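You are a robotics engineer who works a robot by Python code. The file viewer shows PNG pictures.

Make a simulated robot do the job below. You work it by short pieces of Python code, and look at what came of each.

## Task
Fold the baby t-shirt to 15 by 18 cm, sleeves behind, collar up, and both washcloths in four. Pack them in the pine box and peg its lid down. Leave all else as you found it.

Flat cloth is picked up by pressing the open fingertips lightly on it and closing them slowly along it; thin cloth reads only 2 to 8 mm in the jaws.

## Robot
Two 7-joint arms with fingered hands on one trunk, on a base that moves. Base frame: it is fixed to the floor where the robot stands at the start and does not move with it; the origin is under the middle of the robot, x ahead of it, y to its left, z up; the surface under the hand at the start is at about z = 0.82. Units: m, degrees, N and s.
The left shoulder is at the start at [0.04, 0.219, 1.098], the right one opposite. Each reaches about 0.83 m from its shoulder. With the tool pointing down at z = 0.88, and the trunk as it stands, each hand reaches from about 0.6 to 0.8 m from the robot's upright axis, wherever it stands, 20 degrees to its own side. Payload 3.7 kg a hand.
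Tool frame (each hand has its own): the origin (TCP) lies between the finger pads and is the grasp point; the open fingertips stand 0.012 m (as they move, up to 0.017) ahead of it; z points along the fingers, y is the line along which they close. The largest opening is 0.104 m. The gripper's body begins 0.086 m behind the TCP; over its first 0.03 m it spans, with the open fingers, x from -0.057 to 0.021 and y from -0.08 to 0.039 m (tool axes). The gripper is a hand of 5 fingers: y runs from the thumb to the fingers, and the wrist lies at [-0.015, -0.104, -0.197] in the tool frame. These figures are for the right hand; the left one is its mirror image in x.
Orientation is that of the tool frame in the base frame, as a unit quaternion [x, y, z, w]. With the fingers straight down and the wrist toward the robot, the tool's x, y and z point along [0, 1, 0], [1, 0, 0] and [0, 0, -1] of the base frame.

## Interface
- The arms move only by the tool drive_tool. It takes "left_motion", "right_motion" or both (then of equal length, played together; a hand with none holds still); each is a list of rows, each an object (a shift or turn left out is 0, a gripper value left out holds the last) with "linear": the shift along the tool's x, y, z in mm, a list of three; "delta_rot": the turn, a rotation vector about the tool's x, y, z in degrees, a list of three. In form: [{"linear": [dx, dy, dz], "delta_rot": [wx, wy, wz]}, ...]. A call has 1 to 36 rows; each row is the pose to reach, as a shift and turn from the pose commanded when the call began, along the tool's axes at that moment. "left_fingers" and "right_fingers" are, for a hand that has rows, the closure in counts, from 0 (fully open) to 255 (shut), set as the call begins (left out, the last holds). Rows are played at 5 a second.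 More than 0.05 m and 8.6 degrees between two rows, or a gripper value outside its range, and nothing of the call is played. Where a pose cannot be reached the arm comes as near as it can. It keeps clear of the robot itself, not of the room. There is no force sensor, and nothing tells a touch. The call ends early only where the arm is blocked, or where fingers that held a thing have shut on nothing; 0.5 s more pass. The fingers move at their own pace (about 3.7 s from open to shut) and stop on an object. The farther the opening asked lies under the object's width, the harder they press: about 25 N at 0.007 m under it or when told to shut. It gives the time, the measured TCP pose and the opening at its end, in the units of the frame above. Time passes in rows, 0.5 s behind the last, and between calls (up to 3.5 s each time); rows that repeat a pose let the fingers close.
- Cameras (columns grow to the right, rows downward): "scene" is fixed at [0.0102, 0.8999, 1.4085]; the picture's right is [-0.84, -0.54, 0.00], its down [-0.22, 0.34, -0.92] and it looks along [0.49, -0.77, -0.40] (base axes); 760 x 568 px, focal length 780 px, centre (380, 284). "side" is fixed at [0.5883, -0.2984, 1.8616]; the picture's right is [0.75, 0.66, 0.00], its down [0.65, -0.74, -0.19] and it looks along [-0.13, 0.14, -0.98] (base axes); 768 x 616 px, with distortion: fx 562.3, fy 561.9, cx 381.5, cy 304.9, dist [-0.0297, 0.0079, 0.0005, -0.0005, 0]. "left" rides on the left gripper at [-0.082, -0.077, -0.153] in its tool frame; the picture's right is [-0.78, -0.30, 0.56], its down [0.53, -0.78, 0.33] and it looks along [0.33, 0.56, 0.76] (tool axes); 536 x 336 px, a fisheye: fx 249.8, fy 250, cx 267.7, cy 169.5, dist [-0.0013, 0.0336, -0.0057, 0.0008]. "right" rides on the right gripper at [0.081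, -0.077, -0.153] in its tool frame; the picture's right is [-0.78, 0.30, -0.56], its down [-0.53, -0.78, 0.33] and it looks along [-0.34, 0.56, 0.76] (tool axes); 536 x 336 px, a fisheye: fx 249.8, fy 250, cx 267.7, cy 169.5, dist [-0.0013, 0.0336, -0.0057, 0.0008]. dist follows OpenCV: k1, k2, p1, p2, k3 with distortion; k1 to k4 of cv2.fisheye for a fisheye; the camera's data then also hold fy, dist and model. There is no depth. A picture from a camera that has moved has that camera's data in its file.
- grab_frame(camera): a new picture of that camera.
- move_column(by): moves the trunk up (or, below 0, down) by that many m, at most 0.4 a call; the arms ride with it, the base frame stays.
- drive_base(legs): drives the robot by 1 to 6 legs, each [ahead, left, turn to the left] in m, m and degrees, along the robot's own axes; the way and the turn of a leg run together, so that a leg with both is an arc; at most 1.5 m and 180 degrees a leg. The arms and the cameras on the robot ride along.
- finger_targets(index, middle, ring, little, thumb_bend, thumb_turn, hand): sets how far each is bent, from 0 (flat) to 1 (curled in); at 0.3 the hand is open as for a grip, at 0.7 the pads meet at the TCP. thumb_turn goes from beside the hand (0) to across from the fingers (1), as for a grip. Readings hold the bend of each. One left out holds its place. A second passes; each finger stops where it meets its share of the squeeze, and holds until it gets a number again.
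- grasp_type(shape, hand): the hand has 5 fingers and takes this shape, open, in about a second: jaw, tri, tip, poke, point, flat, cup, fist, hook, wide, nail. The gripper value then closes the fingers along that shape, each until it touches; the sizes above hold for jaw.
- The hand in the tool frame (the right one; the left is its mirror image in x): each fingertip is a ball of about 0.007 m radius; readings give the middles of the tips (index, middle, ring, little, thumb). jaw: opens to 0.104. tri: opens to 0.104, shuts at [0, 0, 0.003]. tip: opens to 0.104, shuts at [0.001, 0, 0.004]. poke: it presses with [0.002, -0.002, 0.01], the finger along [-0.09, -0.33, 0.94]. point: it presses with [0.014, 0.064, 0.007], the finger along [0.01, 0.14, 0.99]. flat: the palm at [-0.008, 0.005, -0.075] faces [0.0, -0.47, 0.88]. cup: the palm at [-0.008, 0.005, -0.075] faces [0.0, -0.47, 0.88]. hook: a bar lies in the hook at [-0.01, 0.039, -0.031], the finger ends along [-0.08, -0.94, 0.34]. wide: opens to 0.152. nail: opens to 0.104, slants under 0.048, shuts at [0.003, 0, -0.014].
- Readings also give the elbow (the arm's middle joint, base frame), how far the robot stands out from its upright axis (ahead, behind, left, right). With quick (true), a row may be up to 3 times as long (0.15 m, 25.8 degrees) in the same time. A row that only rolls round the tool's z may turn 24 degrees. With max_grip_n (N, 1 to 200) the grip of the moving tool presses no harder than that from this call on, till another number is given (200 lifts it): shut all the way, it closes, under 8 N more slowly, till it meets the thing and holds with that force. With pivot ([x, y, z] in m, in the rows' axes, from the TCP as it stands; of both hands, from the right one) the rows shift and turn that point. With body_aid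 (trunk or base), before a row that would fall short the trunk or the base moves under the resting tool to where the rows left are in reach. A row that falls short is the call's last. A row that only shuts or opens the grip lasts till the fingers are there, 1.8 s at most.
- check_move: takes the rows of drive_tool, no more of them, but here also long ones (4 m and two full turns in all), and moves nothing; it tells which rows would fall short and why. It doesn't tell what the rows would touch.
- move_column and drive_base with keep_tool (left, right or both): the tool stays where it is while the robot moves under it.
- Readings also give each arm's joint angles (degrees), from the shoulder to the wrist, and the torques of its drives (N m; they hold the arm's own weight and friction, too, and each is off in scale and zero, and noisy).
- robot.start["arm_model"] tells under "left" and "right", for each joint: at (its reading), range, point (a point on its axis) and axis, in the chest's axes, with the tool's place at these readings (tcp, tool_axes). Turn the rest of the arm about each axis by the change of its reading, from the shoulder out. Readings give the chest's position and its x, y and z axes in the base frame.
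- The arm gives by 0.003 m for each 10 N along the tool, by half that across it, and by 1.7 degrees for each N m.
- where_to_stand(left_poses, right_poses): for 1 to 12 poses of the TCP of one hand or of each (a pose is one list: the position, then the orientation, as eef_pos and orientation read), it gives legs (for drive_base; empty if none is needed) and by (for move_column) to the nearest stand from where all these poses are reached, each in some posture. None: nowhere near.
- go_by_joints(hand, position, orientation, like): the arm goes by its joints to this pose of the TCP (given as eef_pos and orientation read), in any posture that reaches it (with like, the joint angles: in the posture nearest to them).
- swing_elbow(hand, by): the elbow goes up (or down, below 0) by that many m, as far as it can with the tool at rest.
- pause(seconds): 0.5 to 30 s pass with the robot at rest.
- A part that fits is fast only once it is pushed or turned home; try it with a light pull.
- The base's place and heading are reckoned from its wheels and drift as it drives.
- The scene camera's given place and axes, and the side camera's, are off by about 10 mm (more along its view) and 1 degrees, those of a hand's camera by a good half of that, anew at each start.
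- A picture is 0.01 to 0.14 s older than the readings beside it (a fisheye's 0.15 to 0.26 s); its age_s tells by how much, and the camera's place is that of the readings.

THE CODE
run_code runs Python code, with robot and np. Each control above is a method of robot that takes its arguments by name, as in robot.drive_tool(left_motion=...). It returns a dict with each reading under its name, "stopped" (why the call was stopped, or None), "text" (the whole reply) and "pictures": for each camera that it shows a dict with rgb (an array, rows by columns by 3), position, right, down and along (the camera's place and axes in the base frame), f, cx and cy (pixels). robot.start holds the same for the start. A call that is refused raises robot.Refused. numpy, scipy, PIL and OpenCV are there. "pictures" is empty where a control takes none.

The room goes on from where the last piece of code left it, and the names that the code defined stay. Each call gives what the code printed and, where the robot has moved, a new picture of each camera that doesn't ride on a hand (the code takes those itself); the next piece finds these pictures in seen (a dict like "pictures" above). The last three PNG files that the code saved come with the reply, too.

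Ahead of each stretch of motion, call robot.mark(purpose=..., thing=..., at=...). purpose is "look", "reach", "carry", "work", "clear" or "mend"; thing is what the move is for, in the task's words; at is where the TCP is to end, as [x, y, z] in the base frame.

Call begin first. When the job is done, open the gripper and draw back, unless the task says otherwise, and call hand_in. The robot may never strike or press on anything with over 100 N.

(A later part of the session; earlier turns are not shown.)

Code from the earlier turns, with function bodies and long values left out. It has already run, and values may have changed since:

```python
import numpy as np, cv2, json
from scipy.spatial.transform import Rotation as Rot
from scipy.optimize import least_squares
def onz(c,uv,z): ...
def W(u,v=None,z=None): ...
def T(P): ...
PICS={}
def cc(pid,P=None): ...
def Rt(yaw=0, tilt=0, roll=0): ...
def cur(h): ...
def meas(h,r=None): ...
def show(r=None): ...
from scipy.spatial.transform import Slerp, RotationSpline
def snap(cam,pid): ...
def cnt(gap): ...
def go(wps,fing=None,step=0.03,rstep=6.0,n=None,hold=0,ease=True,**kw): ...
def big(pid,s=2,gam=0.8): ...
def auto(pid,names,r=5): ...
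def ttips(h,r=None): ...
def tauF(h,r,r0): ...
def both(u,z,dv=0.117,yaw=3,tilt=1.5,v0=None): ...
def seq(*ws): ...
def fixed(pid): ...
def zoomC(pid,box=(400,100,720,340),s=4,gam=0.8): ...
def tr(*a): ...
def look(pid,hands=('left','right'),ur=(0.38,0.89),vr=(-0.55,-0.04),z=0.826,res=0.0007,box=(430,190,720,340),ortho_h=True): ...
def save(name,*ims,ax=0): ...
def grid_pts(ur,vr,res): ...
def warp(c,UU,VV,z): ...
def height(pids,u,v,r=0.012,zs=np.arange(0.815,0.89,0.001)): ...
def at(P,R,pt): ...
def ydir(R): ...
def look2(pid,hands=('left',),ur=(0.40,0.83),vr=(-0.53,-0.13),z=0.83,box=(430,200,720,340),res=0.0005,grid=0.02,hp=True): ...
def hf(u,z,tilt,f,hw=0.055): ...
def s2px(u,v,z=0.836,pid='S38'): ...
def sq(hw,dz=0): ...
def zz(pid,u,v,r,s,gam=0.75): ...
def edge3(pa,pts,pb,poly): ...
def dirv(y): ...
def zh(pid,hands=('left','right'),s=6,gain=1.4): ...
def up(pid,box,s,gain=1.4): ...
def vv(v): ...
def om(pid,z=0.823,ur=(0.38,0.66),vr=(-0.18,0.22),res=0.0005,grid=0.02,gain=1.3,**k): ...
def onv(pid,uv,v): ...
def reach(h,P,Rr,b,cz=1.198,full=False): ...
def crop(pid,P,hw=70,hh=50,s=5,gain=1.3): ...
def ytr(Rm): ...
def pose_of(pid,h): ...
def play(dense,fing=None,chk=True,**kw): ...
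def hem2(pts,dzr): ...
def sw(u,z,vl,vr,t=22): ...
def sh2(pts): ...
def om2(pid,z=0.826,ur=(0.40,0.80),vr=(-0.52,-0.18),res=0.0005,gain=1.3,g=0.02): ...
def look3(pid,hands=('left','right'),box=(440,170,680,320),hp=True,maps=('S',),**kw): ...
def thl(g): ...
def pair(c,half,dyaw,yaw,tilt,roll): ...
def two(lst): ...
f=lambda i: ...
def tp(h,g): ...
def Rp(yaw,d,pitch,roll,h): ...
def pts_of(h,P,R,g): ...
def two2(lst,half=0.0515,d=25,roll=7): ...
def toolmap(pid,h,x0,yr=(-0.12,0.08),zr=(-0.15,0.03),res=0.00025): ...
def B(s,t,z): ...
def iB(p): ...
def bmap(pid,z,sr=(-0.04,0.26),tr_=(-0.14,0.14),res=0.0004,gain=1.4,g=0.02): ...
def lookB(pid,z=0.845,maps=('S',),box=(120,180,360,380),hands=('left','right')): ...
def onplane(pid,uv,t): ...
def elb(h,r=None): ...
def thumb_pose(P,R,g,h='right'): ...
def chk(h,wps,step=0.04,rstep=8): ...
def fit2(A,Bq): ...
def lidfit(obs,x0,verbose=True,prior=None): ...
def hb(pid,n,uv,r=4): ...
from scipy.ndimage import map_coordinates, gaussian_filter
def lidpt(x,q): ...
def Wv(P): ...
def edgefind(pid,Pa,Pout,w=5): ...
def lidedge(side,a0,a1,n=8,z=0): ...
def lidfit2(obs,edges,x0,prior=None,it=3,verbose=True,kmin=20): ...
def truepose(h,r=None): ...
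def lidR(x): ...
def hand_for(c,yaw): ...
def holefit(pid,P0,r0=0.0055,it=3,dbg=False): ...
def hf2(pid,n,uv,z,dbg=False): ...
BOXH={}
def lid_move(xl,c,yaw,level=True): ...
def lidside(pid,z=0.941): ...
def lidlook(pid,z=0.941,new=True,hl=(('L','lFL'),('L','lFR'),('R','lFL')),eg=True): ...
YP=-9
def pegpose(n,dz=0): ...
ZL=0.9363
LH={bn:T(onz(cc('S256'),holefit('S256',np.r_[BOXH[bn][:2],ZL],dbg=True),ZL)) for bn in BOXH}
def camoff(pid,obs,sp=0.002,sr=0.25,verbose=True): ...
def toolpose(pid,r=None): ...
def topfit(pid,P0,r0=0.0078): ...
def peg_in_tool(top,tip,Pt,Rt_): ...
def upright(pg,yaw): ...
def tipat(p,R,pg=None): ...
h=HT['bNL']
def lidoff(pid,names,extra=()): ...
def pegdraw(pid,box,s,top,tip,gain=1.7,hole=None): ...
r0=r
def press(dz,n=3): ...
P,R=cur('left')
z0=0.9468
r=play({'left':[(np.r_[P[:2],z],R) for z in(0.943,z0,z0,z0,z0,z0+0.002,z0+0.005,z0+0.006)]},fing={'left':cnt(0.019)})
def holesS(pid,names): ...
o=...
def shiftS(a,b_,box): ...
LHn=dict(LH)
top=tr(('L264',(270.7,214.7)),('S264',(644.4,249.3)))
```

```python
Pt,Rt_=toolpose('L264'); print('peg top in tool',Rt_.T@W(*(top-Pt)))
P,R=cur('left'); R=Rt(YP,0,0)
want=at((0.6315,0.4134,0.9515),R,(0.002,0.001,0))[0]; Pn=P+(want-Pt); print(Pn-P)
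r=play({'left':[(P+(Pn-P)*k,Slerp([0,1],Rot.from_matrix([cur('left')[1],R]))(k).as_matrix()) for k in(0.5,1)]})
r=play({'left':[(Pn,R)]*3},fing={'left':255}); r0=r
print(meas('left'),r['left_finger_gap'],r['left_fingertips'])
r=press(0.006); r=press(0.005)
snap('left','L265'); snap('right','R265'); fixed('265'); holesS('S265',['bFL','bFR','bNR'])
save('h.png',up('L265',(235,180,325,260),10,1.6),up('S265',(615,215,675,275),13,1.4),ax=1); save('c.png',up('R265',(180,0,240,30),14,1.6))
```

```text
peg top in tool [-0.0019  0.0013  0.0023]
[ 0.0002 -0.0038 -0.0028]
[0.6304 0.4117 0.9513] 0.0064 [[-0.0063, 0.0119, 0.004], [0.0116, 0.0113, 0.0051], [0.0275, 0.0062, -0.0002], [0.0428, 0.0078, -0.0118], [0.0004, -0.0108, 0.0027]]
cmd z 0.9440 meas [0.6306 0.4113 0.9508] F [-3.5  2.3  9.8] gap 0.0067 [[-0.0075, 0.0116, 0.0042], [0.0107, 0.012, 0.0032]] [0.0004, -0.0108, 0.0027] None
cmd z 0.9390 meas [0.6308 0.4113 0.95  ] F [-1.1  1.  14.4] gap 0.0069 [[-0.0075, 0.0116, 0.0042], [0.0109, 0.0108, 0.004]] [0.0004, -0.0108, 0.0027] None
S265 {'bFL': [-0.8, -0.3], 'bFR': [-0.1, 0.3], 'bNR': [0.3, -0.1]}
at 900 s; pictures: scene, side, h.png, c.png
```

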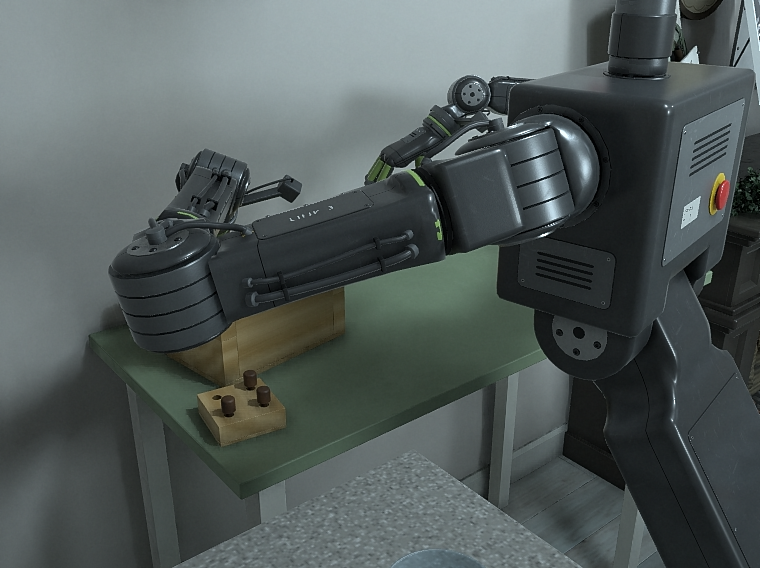

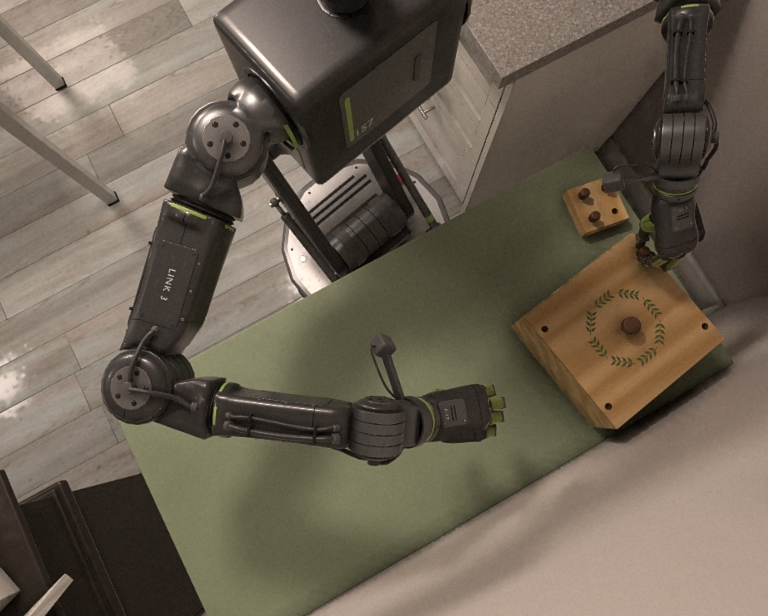

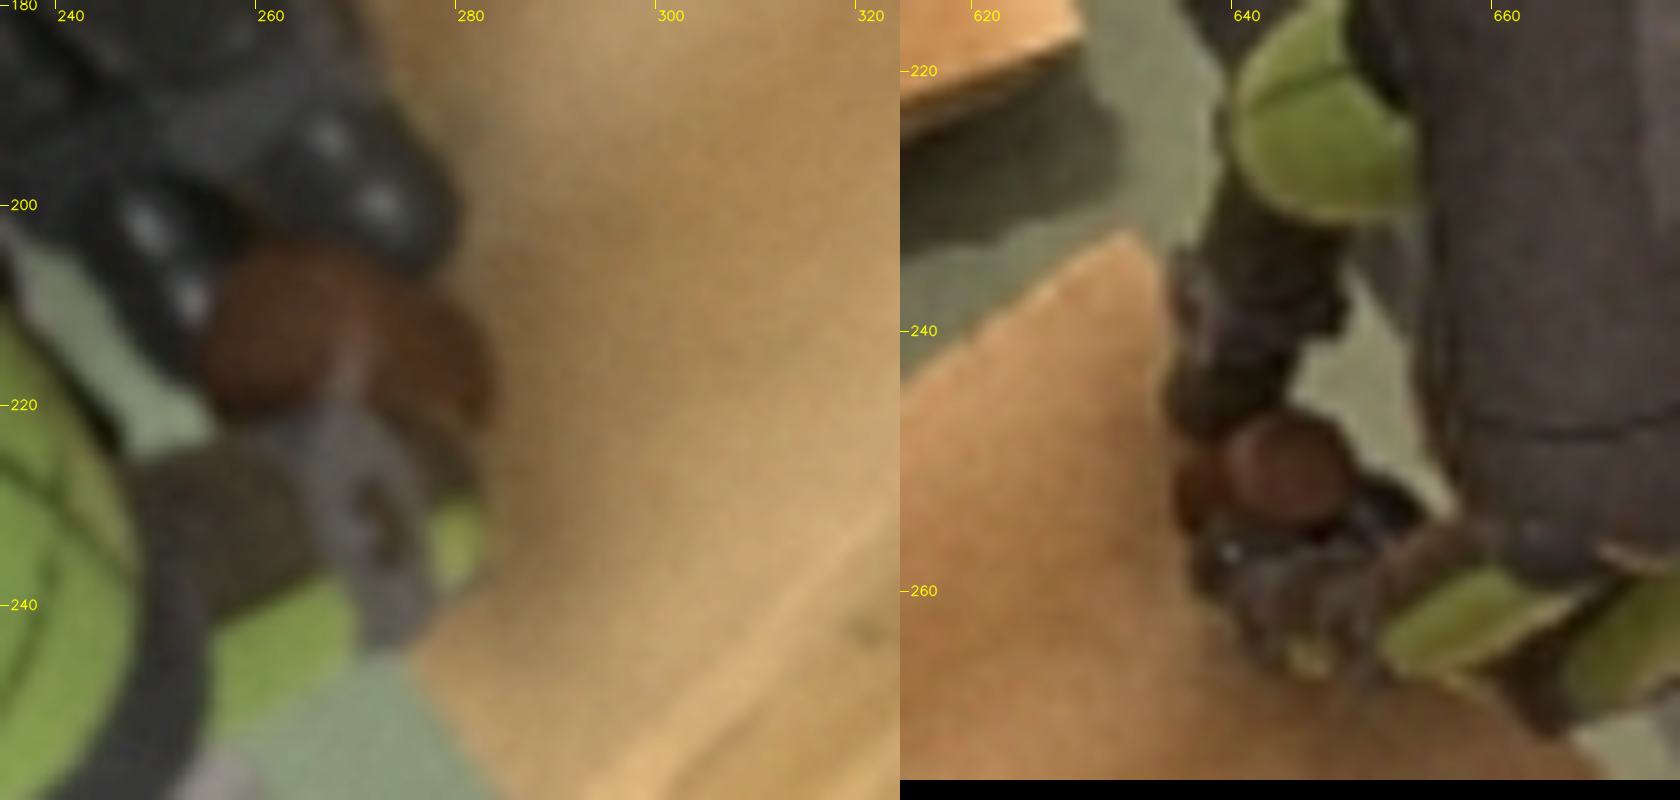

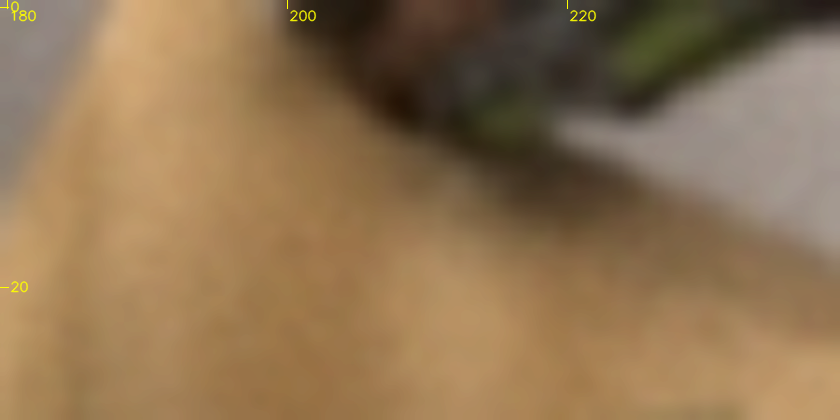

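```python
P,R=cur('left'); z0=0.9490
r=play({'left':[(np.r_[P[:2],z],R) for z in(0.944,z0,z0,z0,z0+0.0015,z0+0.003,z0+0.005)]},fing={'left':255},max_grip_n=3)
print(meas('left'),cur('left')[0],r['left_finger_gap'],r['left_fingertips'],tauF('left',r,r0),r['stopped'])
snap('left','L266'); snap('right','R266'); fixed('266'); holesS('S266',['bFL','bFR','bNR'])
save('h.png',up('L266',(235,180,325,260),10,1.6),up('S266',(615,215,675,275),13,1.4),ax=1); save('c.png',up('R266',(180,0,240,30),14,1.6))
```

```text
[0.6315 0.4121 0.9552] [0.6306 0.414  0.954 ] 0.0069 [[-0.0065, 0.0119, 0.0043], [0.0107, 0.0121, 0.004], [0.0275, 0.0062, -0.0002], [0.0428, 0.0078, -0.0118], [0.0009, -0.0133, 0.0031]] [ 1.0673  0.6293 -0.9265] None
S266 {'bFL': [0.2, -0.4], 'bFR': [-0.0, 0.0], 'bNR': [0.4, 0.4]}
at 902 s; pictures: scene, side, h.png, c.png
```

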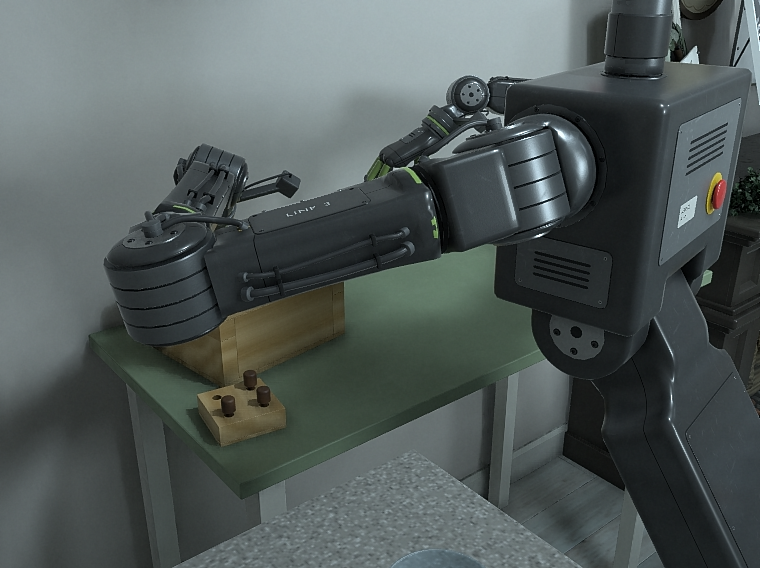

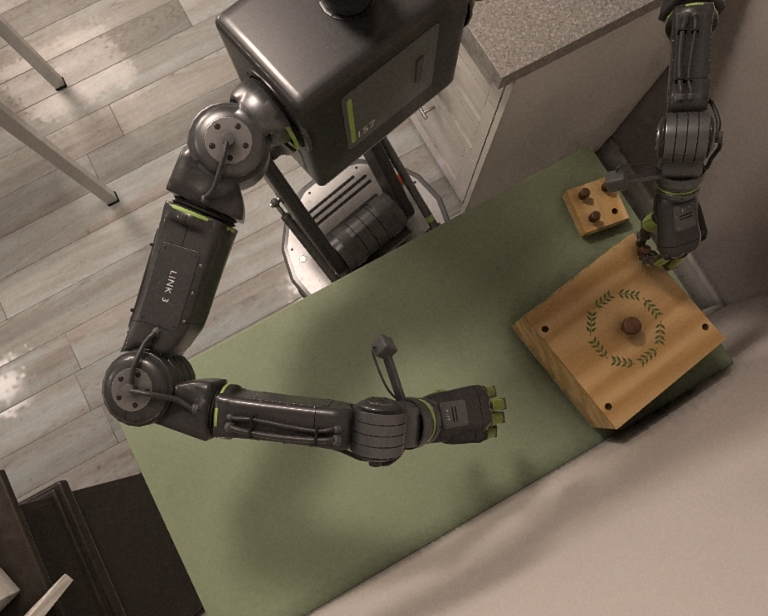

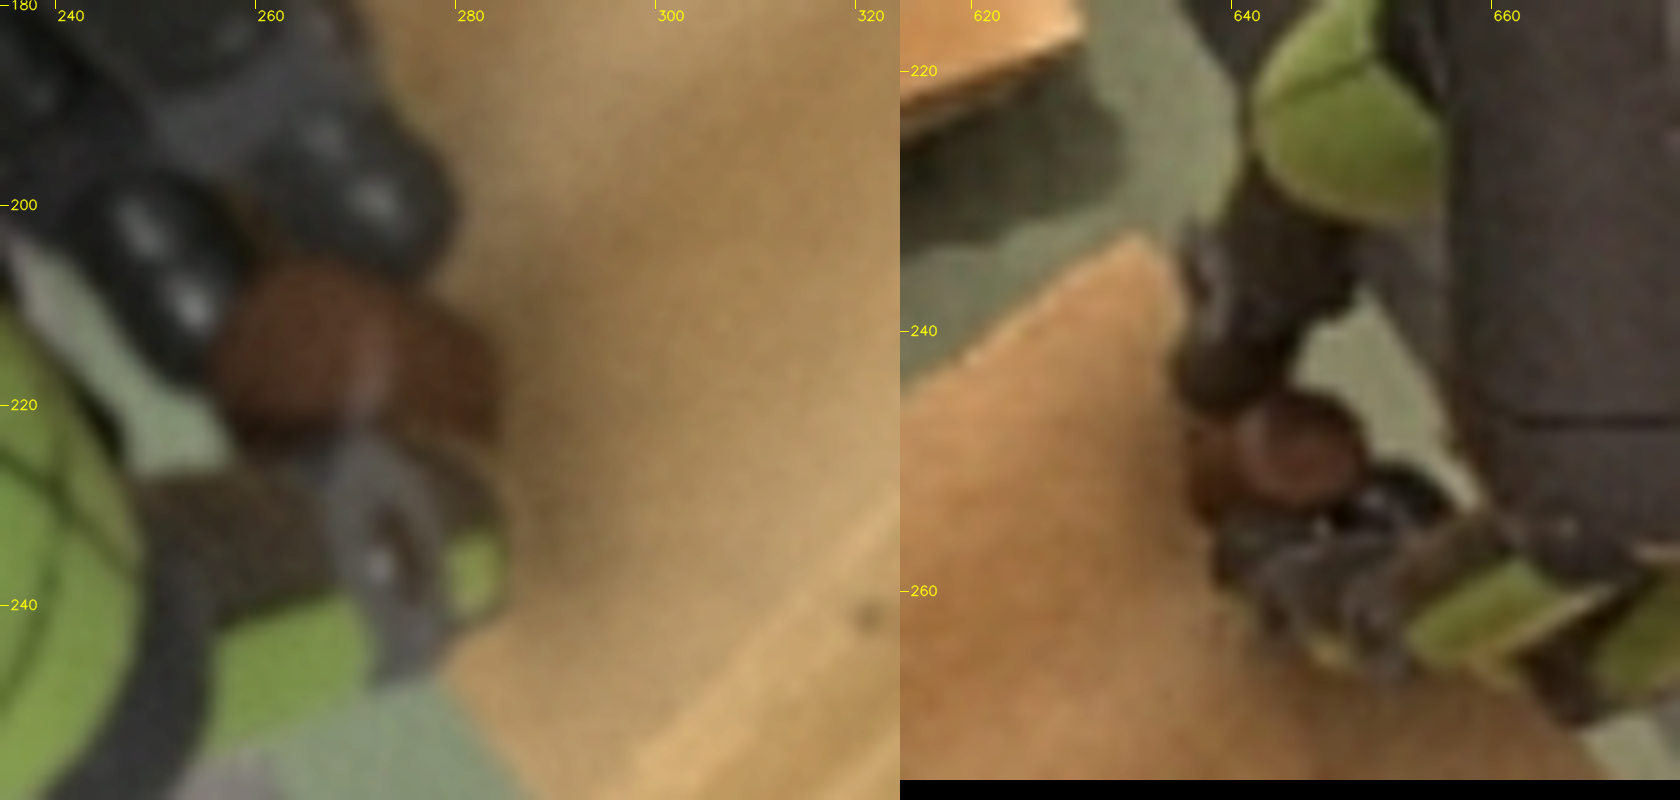

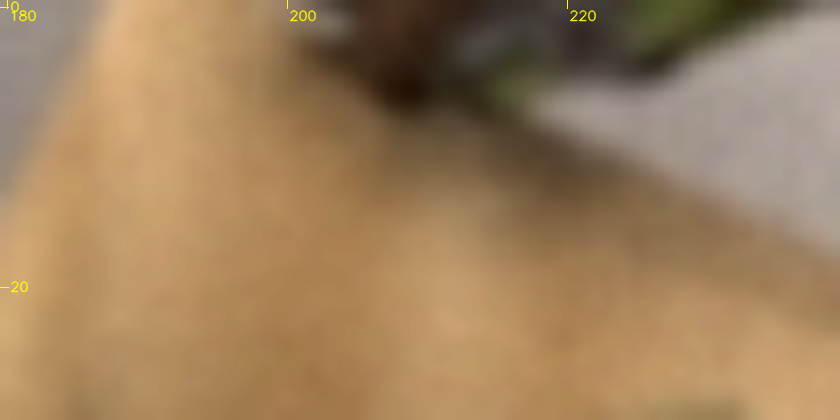

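```python
print('noise of the foot measure',shiftS('S256','S260',(585,420,600,433)),shiftS('S256','S266',(585,420,600,433)),shiftS('S256','S265',(585,420,600,433)))
lidoff('L266',['bNR','bFR']); top=tr(('L266',(264.5,214.0)),('S266',(645.7,248.9))); print('top-hole',(top-h)*1000)
P,R=cur('left'); P=P+[0,0.0005,0]
r=play({'left':[(P+[0,0,dz],R) for dz in(0,0.002,0.007,0.013,0.017,0.018)]},fing={'left':255},max_grip_n=200); r0=r
print(meas('left'),r['left_finger_gap'],r['left_fingertips'])
r=press(0.016,4)
snap('left','L267'); snap('right','R267'); fixed('267')
r=press(0.005,2)
snap('left','L268'); snap('right','R268'); fixed('268')
save('h.png',up('L267',(235,180,325,260),8,1.6),up('L268',(235,180,325,260),8,1.6),ax=1); save('c.png',up('R267',(190,0,230,20),20,1.6),up('R268',(190,0,230,20),20,1.6),ax=1); save('a.png',up('S267',(625,230,670,270),16,1.4),up('S268',(625,230,670,270),16,1.4),ax=1)
```

```text
noise of the foot measure [-0.01  0.03] [-0.02 -0.01] [ 0.01 -0.49]
L266 off mm [-2.  -0.6  0.7] deg [-0.06 -0.08 -0.15] res [[0.1, 0.1], [-0.1, -0.2]]
[0.6316 0.4114 0.9587] [[-0.5, 0.2], [-0.2, 0.1]]
top-hole [-0.787  -2.1913 22.3534]
[0.6306 0.4118 0.9734] 0.0023 [[-0.0062, 0.009, 0.0041], [0.0116, 0.0044, 0.0022], [0.0287, 0.0046, 0.0001], [0.0418, 0.0064, -0.0121], [-0.0026, -0.0002, 0.0001]]
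cmd z 0.9560 meas [0.6321 0.4116 0.9577] F [ 3.3 -2.2 -0.7] gap 0.0 [[-0.0063, 0.0077, 0.0048], [0.0098, 0.0039, 0.0032]] [-0.0009, 0.0025, -0.0005] None
cmd z 0.9510 meas [0.6315 0.4113 0.9528] F [ 2.4 -1.6 -0.9] gap 0.0 [[-0.007, 0.0092, 0.0055], [0.0109, 0.0039, 0.0034]] [-0.0005, 0.0026, 0.0] None
at 906 s; pictures: scene, side, h.png, c.png, a.png
```

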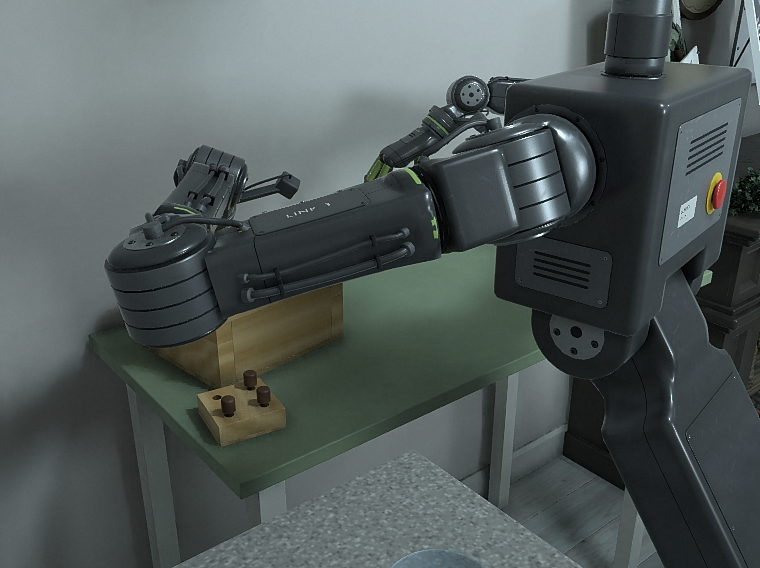

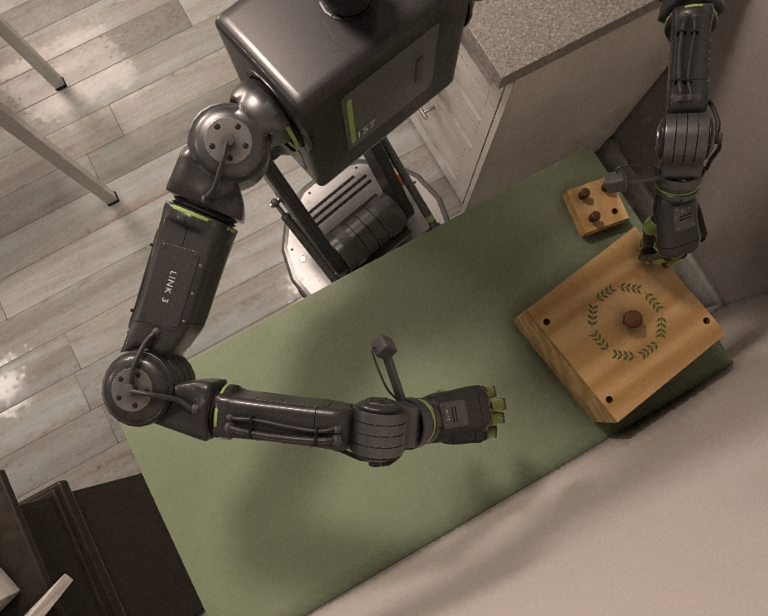

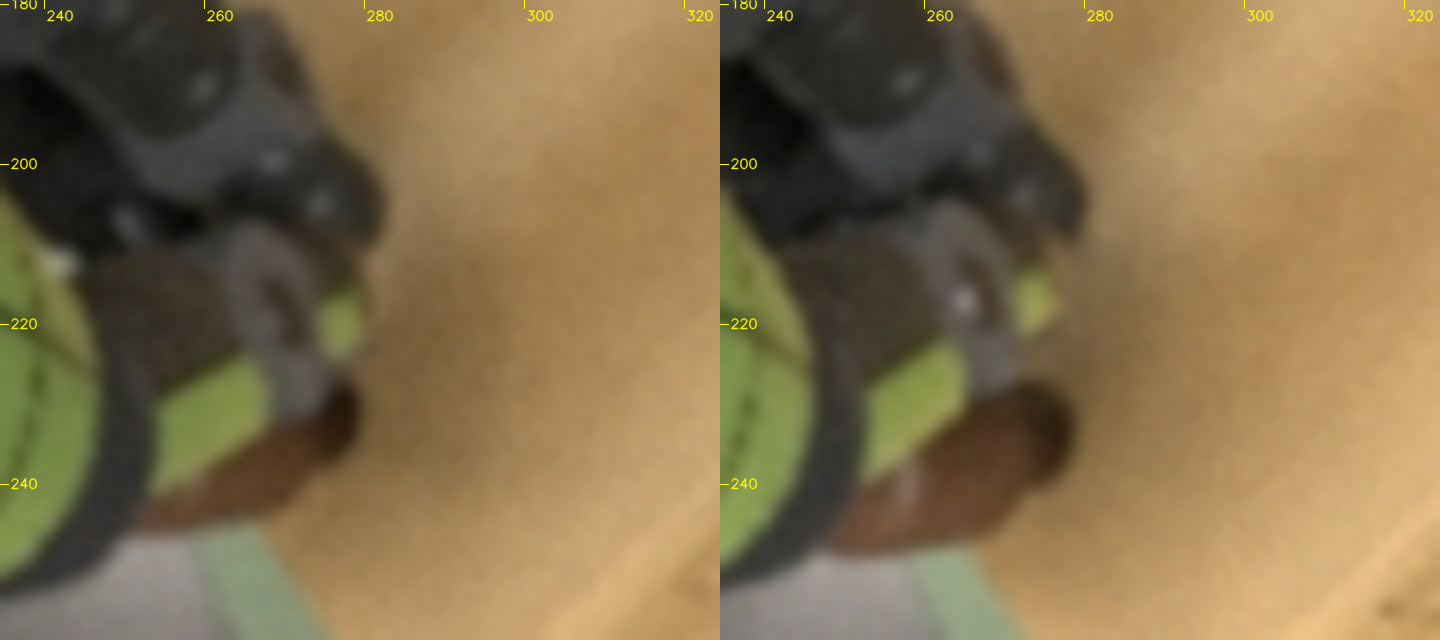

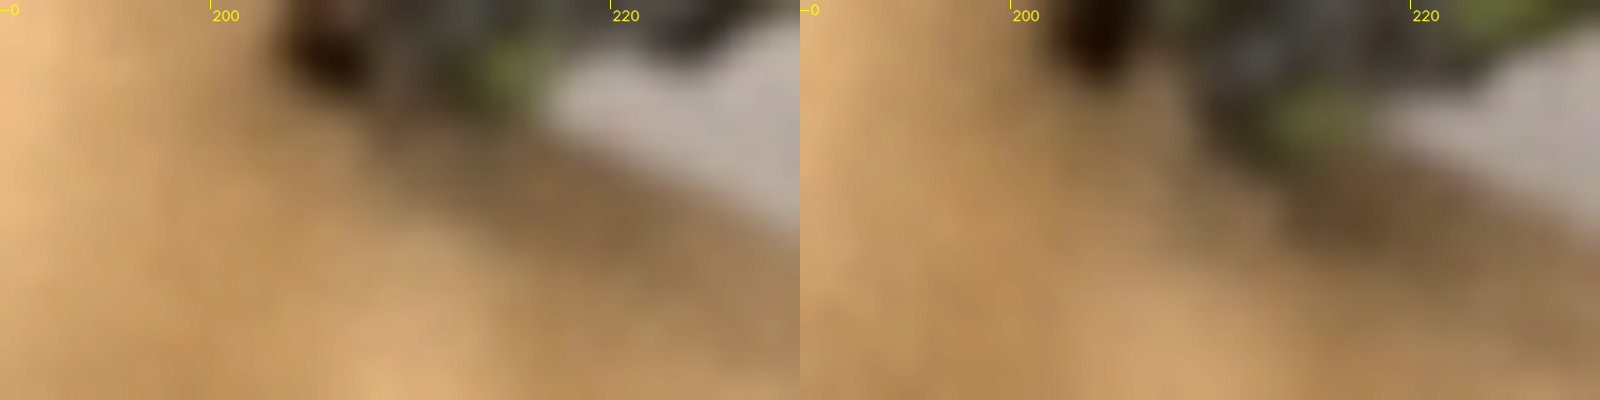

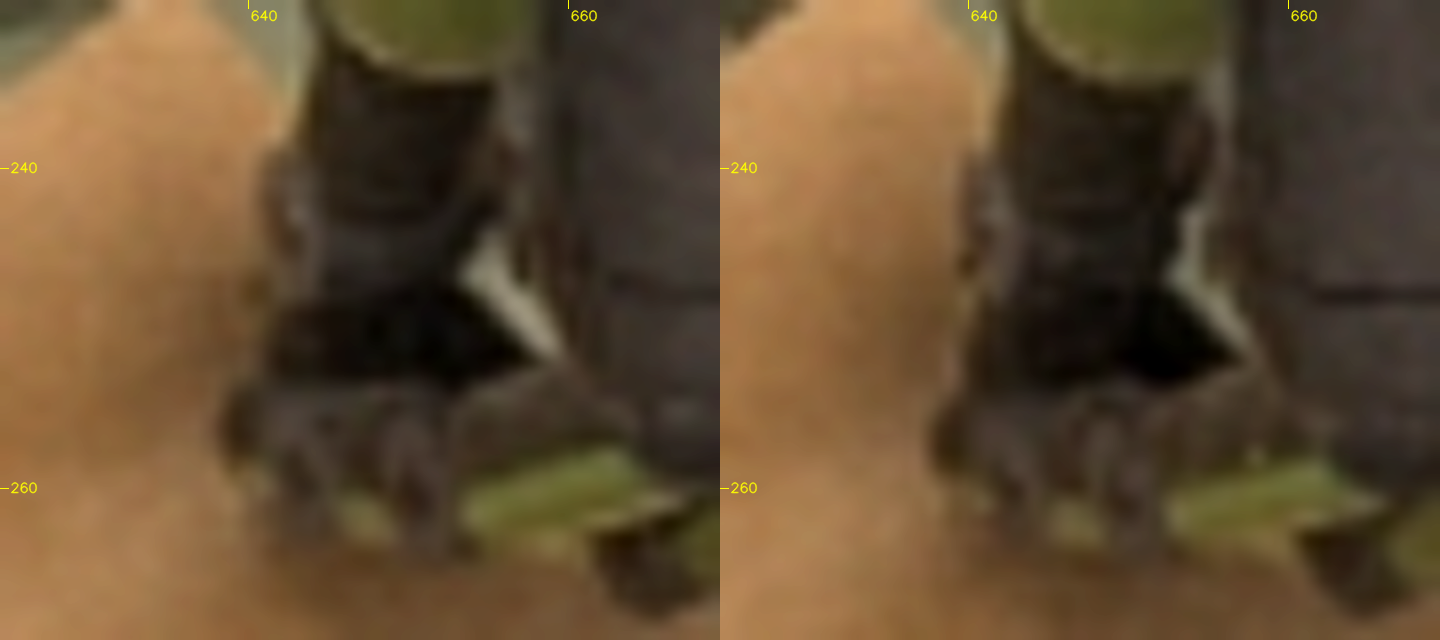

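```python
show(); print(r['left_fingertips'])
save('h.png',big('L268'),big('R268')); save('c.png',up('S268',(500,200,740,440),4,1.3)); save('a.png',up('L268',(215,180,315,280),9,1.8),up('C268',(130,270,360,460),4,1.4),ax=1)
```

```text
t 906.1 stopped None chest [0.206, 0.0306, 1.1992] base [0.2039, 0.0314, -5.9]
left at [0.6315 0.4113 0.9528] cmd [0.6306 0.4145 0.951 ] gap 0.0 q [69.0, 59.0, -73.0, 112.0, 59.0, -62.0, 35.0] tau [10.43, 1.78, 6.95, 0.74, -0.4, 0.0, 0.15]
right at [0.7009 0.0178 0.9855] cmd [0.7   0.02  0.985] gap 0.049 q [71.0, 62.0, -72.0, 106.0, 95.0, -50.0, -19.0] tau [12.17, 1.83, 5.69, 0.11, 0.51, 0.71, -0.07]
[[-0.007, 0.0092, 0.0055], [0.0109, 0.0039, 0.0034], [0.0283, 0.0003, 0.0004], [0.0439, 0.002, -0.0122], [-0.0005, 0.0026, 0.0]]
at 906 s; pictures: h.png, c.png, a.png
```

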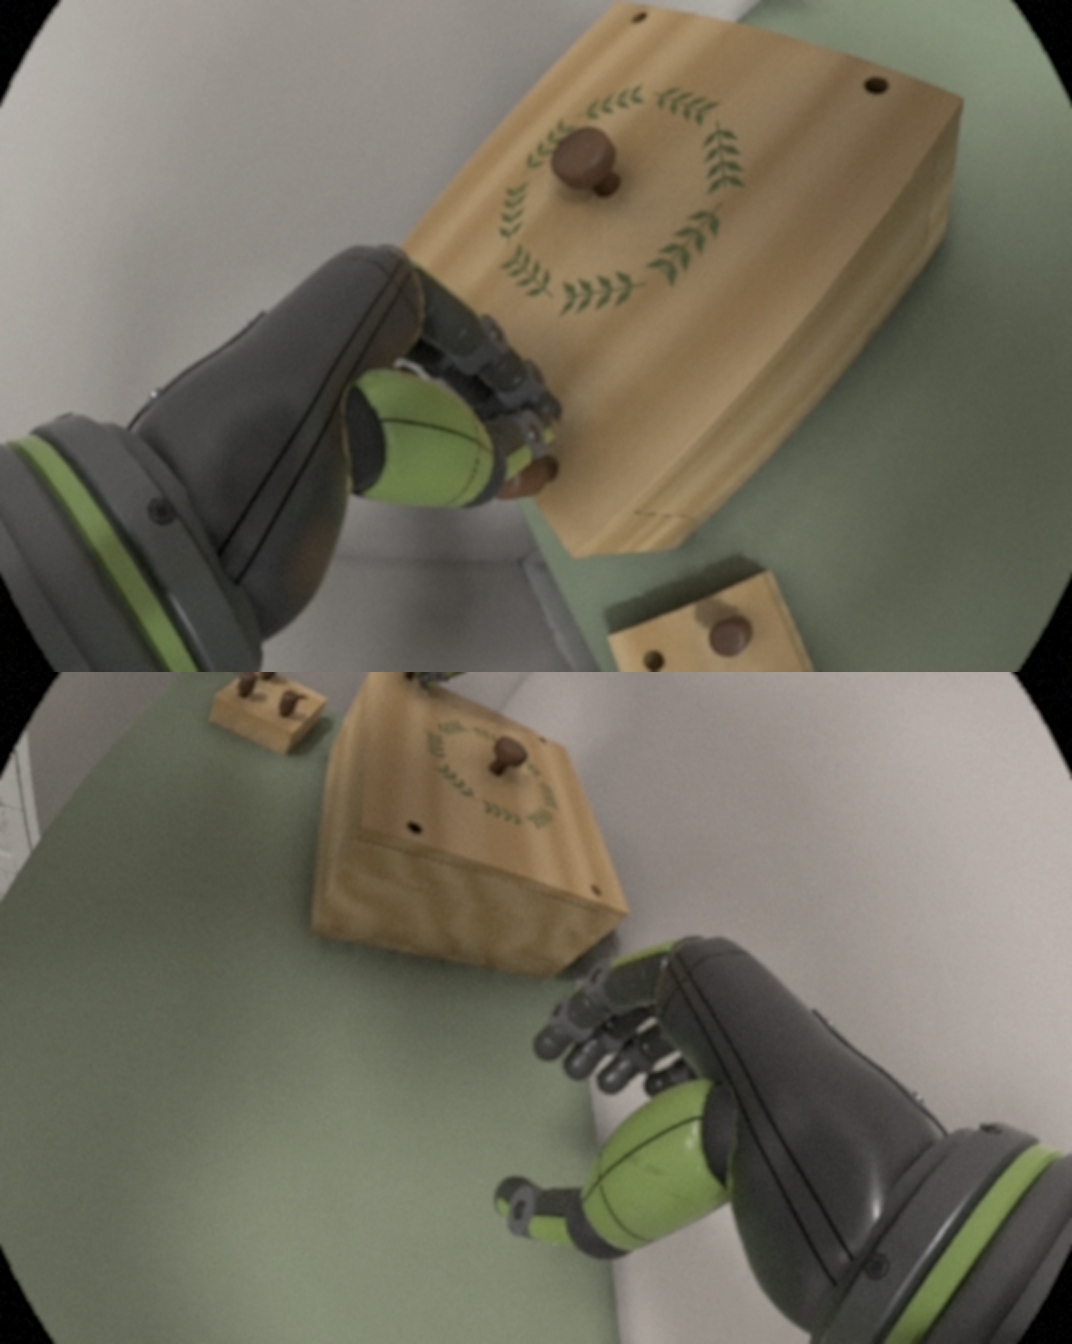

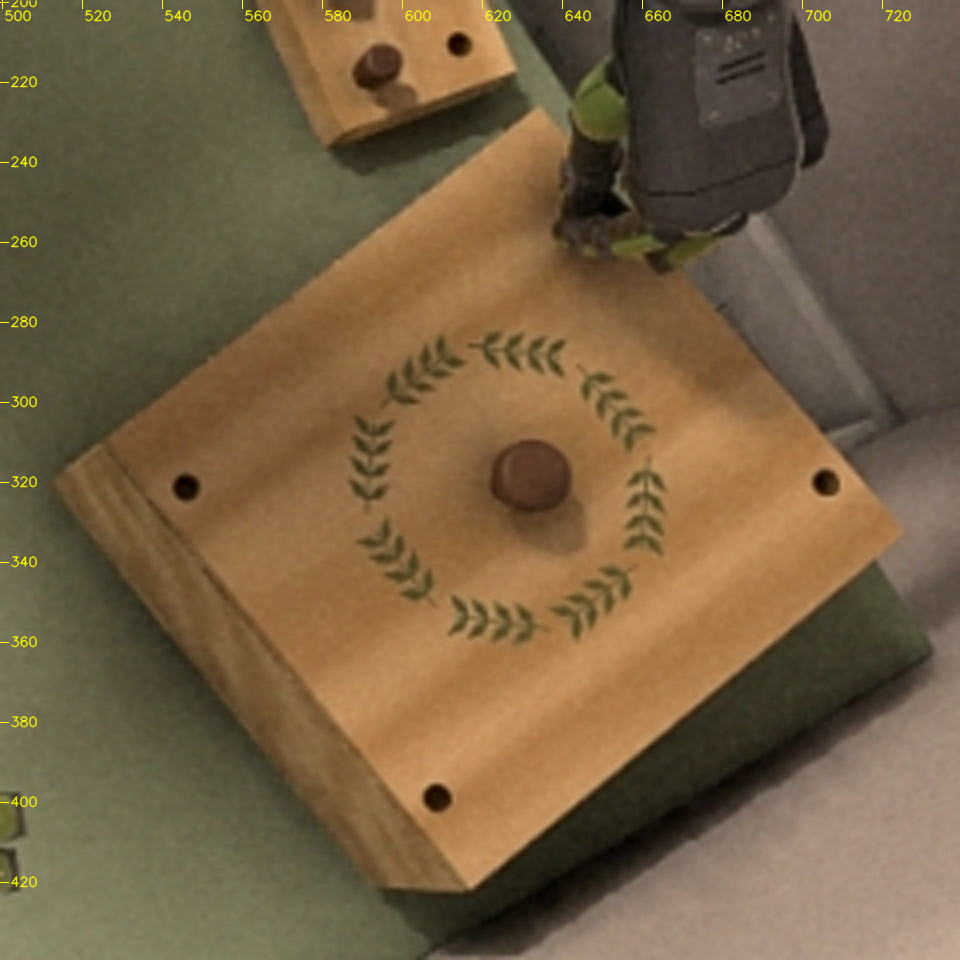

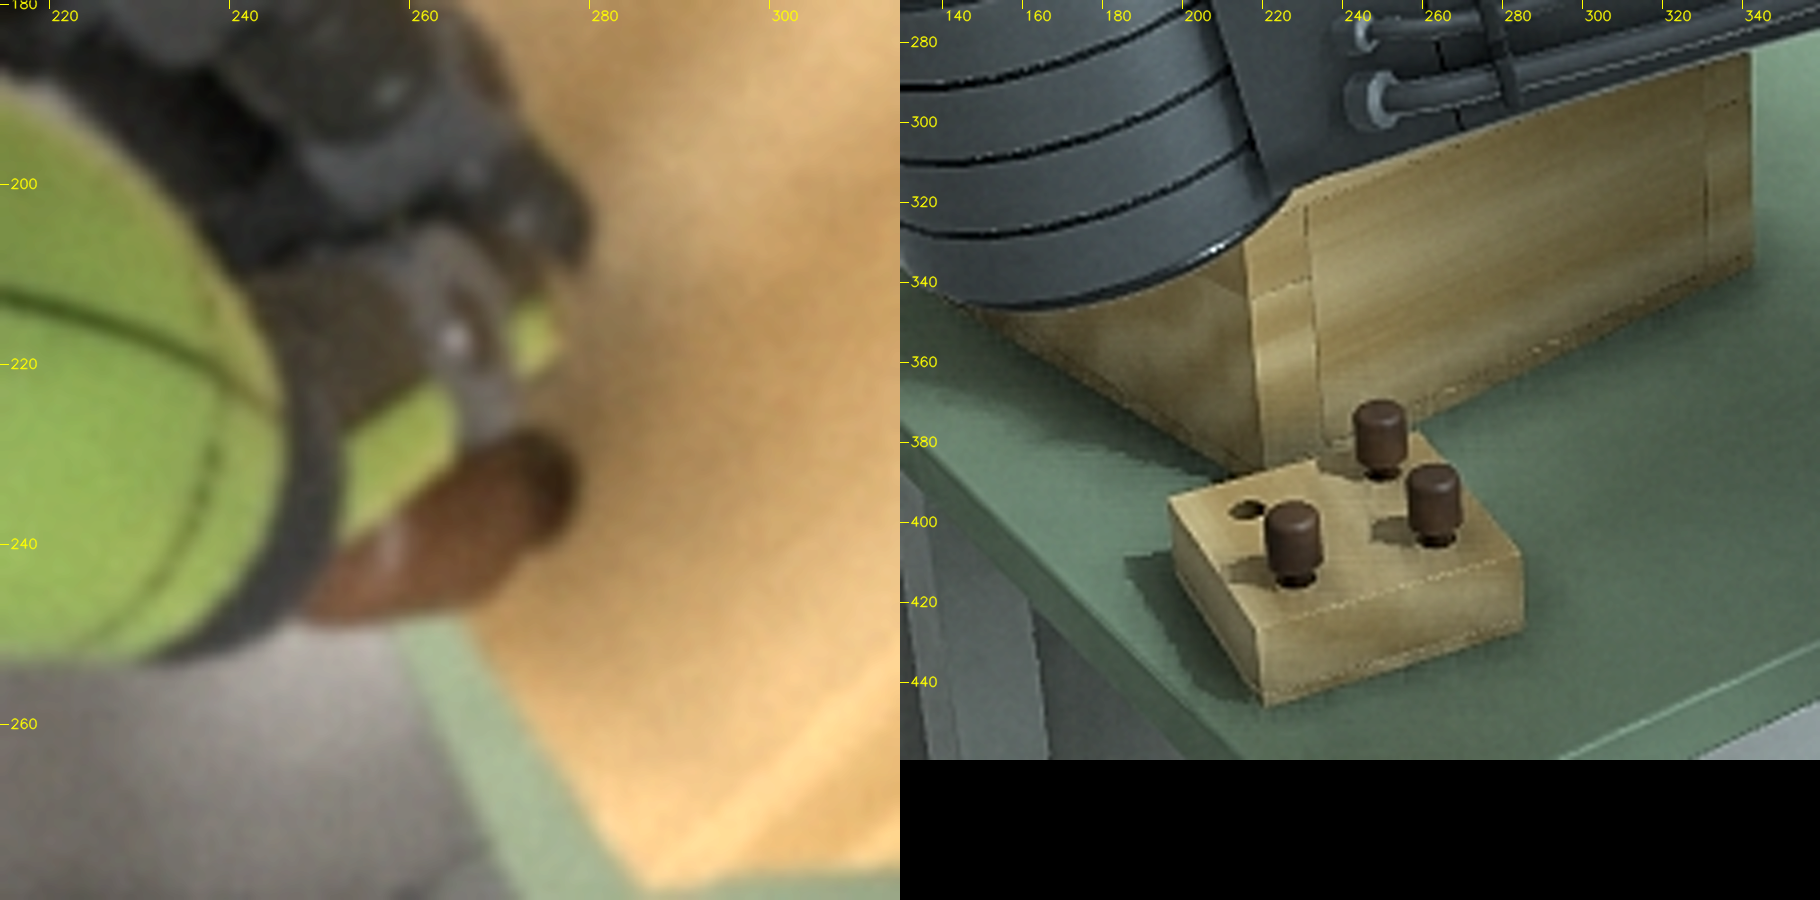

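```python
robot.mark(purpose='mend',thing='peg',at=W(0.625,0.422,0.984).tolist())
P,R=cur('left')
r=go({'left':[(P+[0.001,0,0.012],R),(P+[-0.002,0.003,0.033],R)]},step=0.008)
show(); snap('left','L269'); snap('right','R269'); fixed('269')
save('h.png',big('L269')); save('a.png',up('L269',(245,185,335,275),9,1.8),up('S269',(615,215,675,275),13,1.4),ax=1); save('c.png',up('R269',(180,0,240,30),14,1.6))
```

```text
STOPPED stopped in row 4 (left hand): the held thing left the tool; the commanded pose is now the measured one
t: 907.0
left_eef_pos: [0.7252, 0.1873, 0.9665]
left_orientation: [0.855, 0.518, 0.0, -0.001]
left_finger_gap: 0.0
left_shape: jaw
left_bend: [0.66, 0.71, 0.71, 0.71, 0.71, 1.0]
left_fingertips: [[-0.004, 0.0087, 0.0045], [0.011, 0.0029, 0.003], [0.028, 0.0036, 0.0001], [0.0435, 0.0057, -0.0121], [0.0011, 0.0032, 0.0002]]
left_joint angles: [70.5, 58.6, -72.4, 112.5, 61.0, -63.0, 34.4]
left_joint torques: [11.22, 0.94, 7.76, 0.84, -0.38, 0.55, 0.12]
left_elbow: [0.466, 0.4862, 1.1451]
right_eef_pos: [0.6665, -0.207, 0.9835]
right_orientation: [0.329, 0.942, 0.064, 0.022]
right_finger_gap: 0.04
OFF left [0.6318 0.4122 0.9652] [0.6286 0.4175 0.984 ] t: 907.0
left_eef_pos: [0.7252, 0.1873, 0.9665]
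left_orientation: [0.855, 0.518, 0.0, -0.001]
left_finger_gap: 0.0
left_shape: jaw
left_bend: [0.66, 0.71, 0.71, 0.71, 0.71, 1.0]
left_fingertips: [[-0.004, 0.0087, 0.0045], [0.011, 0.0029, 0.003], [0.028, 0.0036, 0.0001], [0.0435, 0.0057, -0.0121], [0
t 907.0 stopped stopped in row 4 (left hand): the held thing left the tool; the commanded pose is now the measured one chest [0.2056, 0.0312, 1.1992] base [0.2038, 0.0314, -5.9]
left at [0.6318 0.4122 0.9652] cmd [0.6318 0.4122 0.9652] gap 0.0 q [70.0, 59.0, -72.0, 112.0, 61.0, -63.0, 34.0] tau [11.22, 0.94, 7.76, 0.84, -0.38, 0.55, 0.12]
right at [0.7007 0.0181 0.9856] cmd [0.7   0.02  0.985] gap 0.049 q [71.0, 62.0, -72.0, 106.0, 95.0, -50.0, -20.0] tau [12.45, 2.1, 5.48, -0.1, 0.53, 0.69, -0.07]
at 907 s; pictures: scene, side, h.png, a.png, c.png
```

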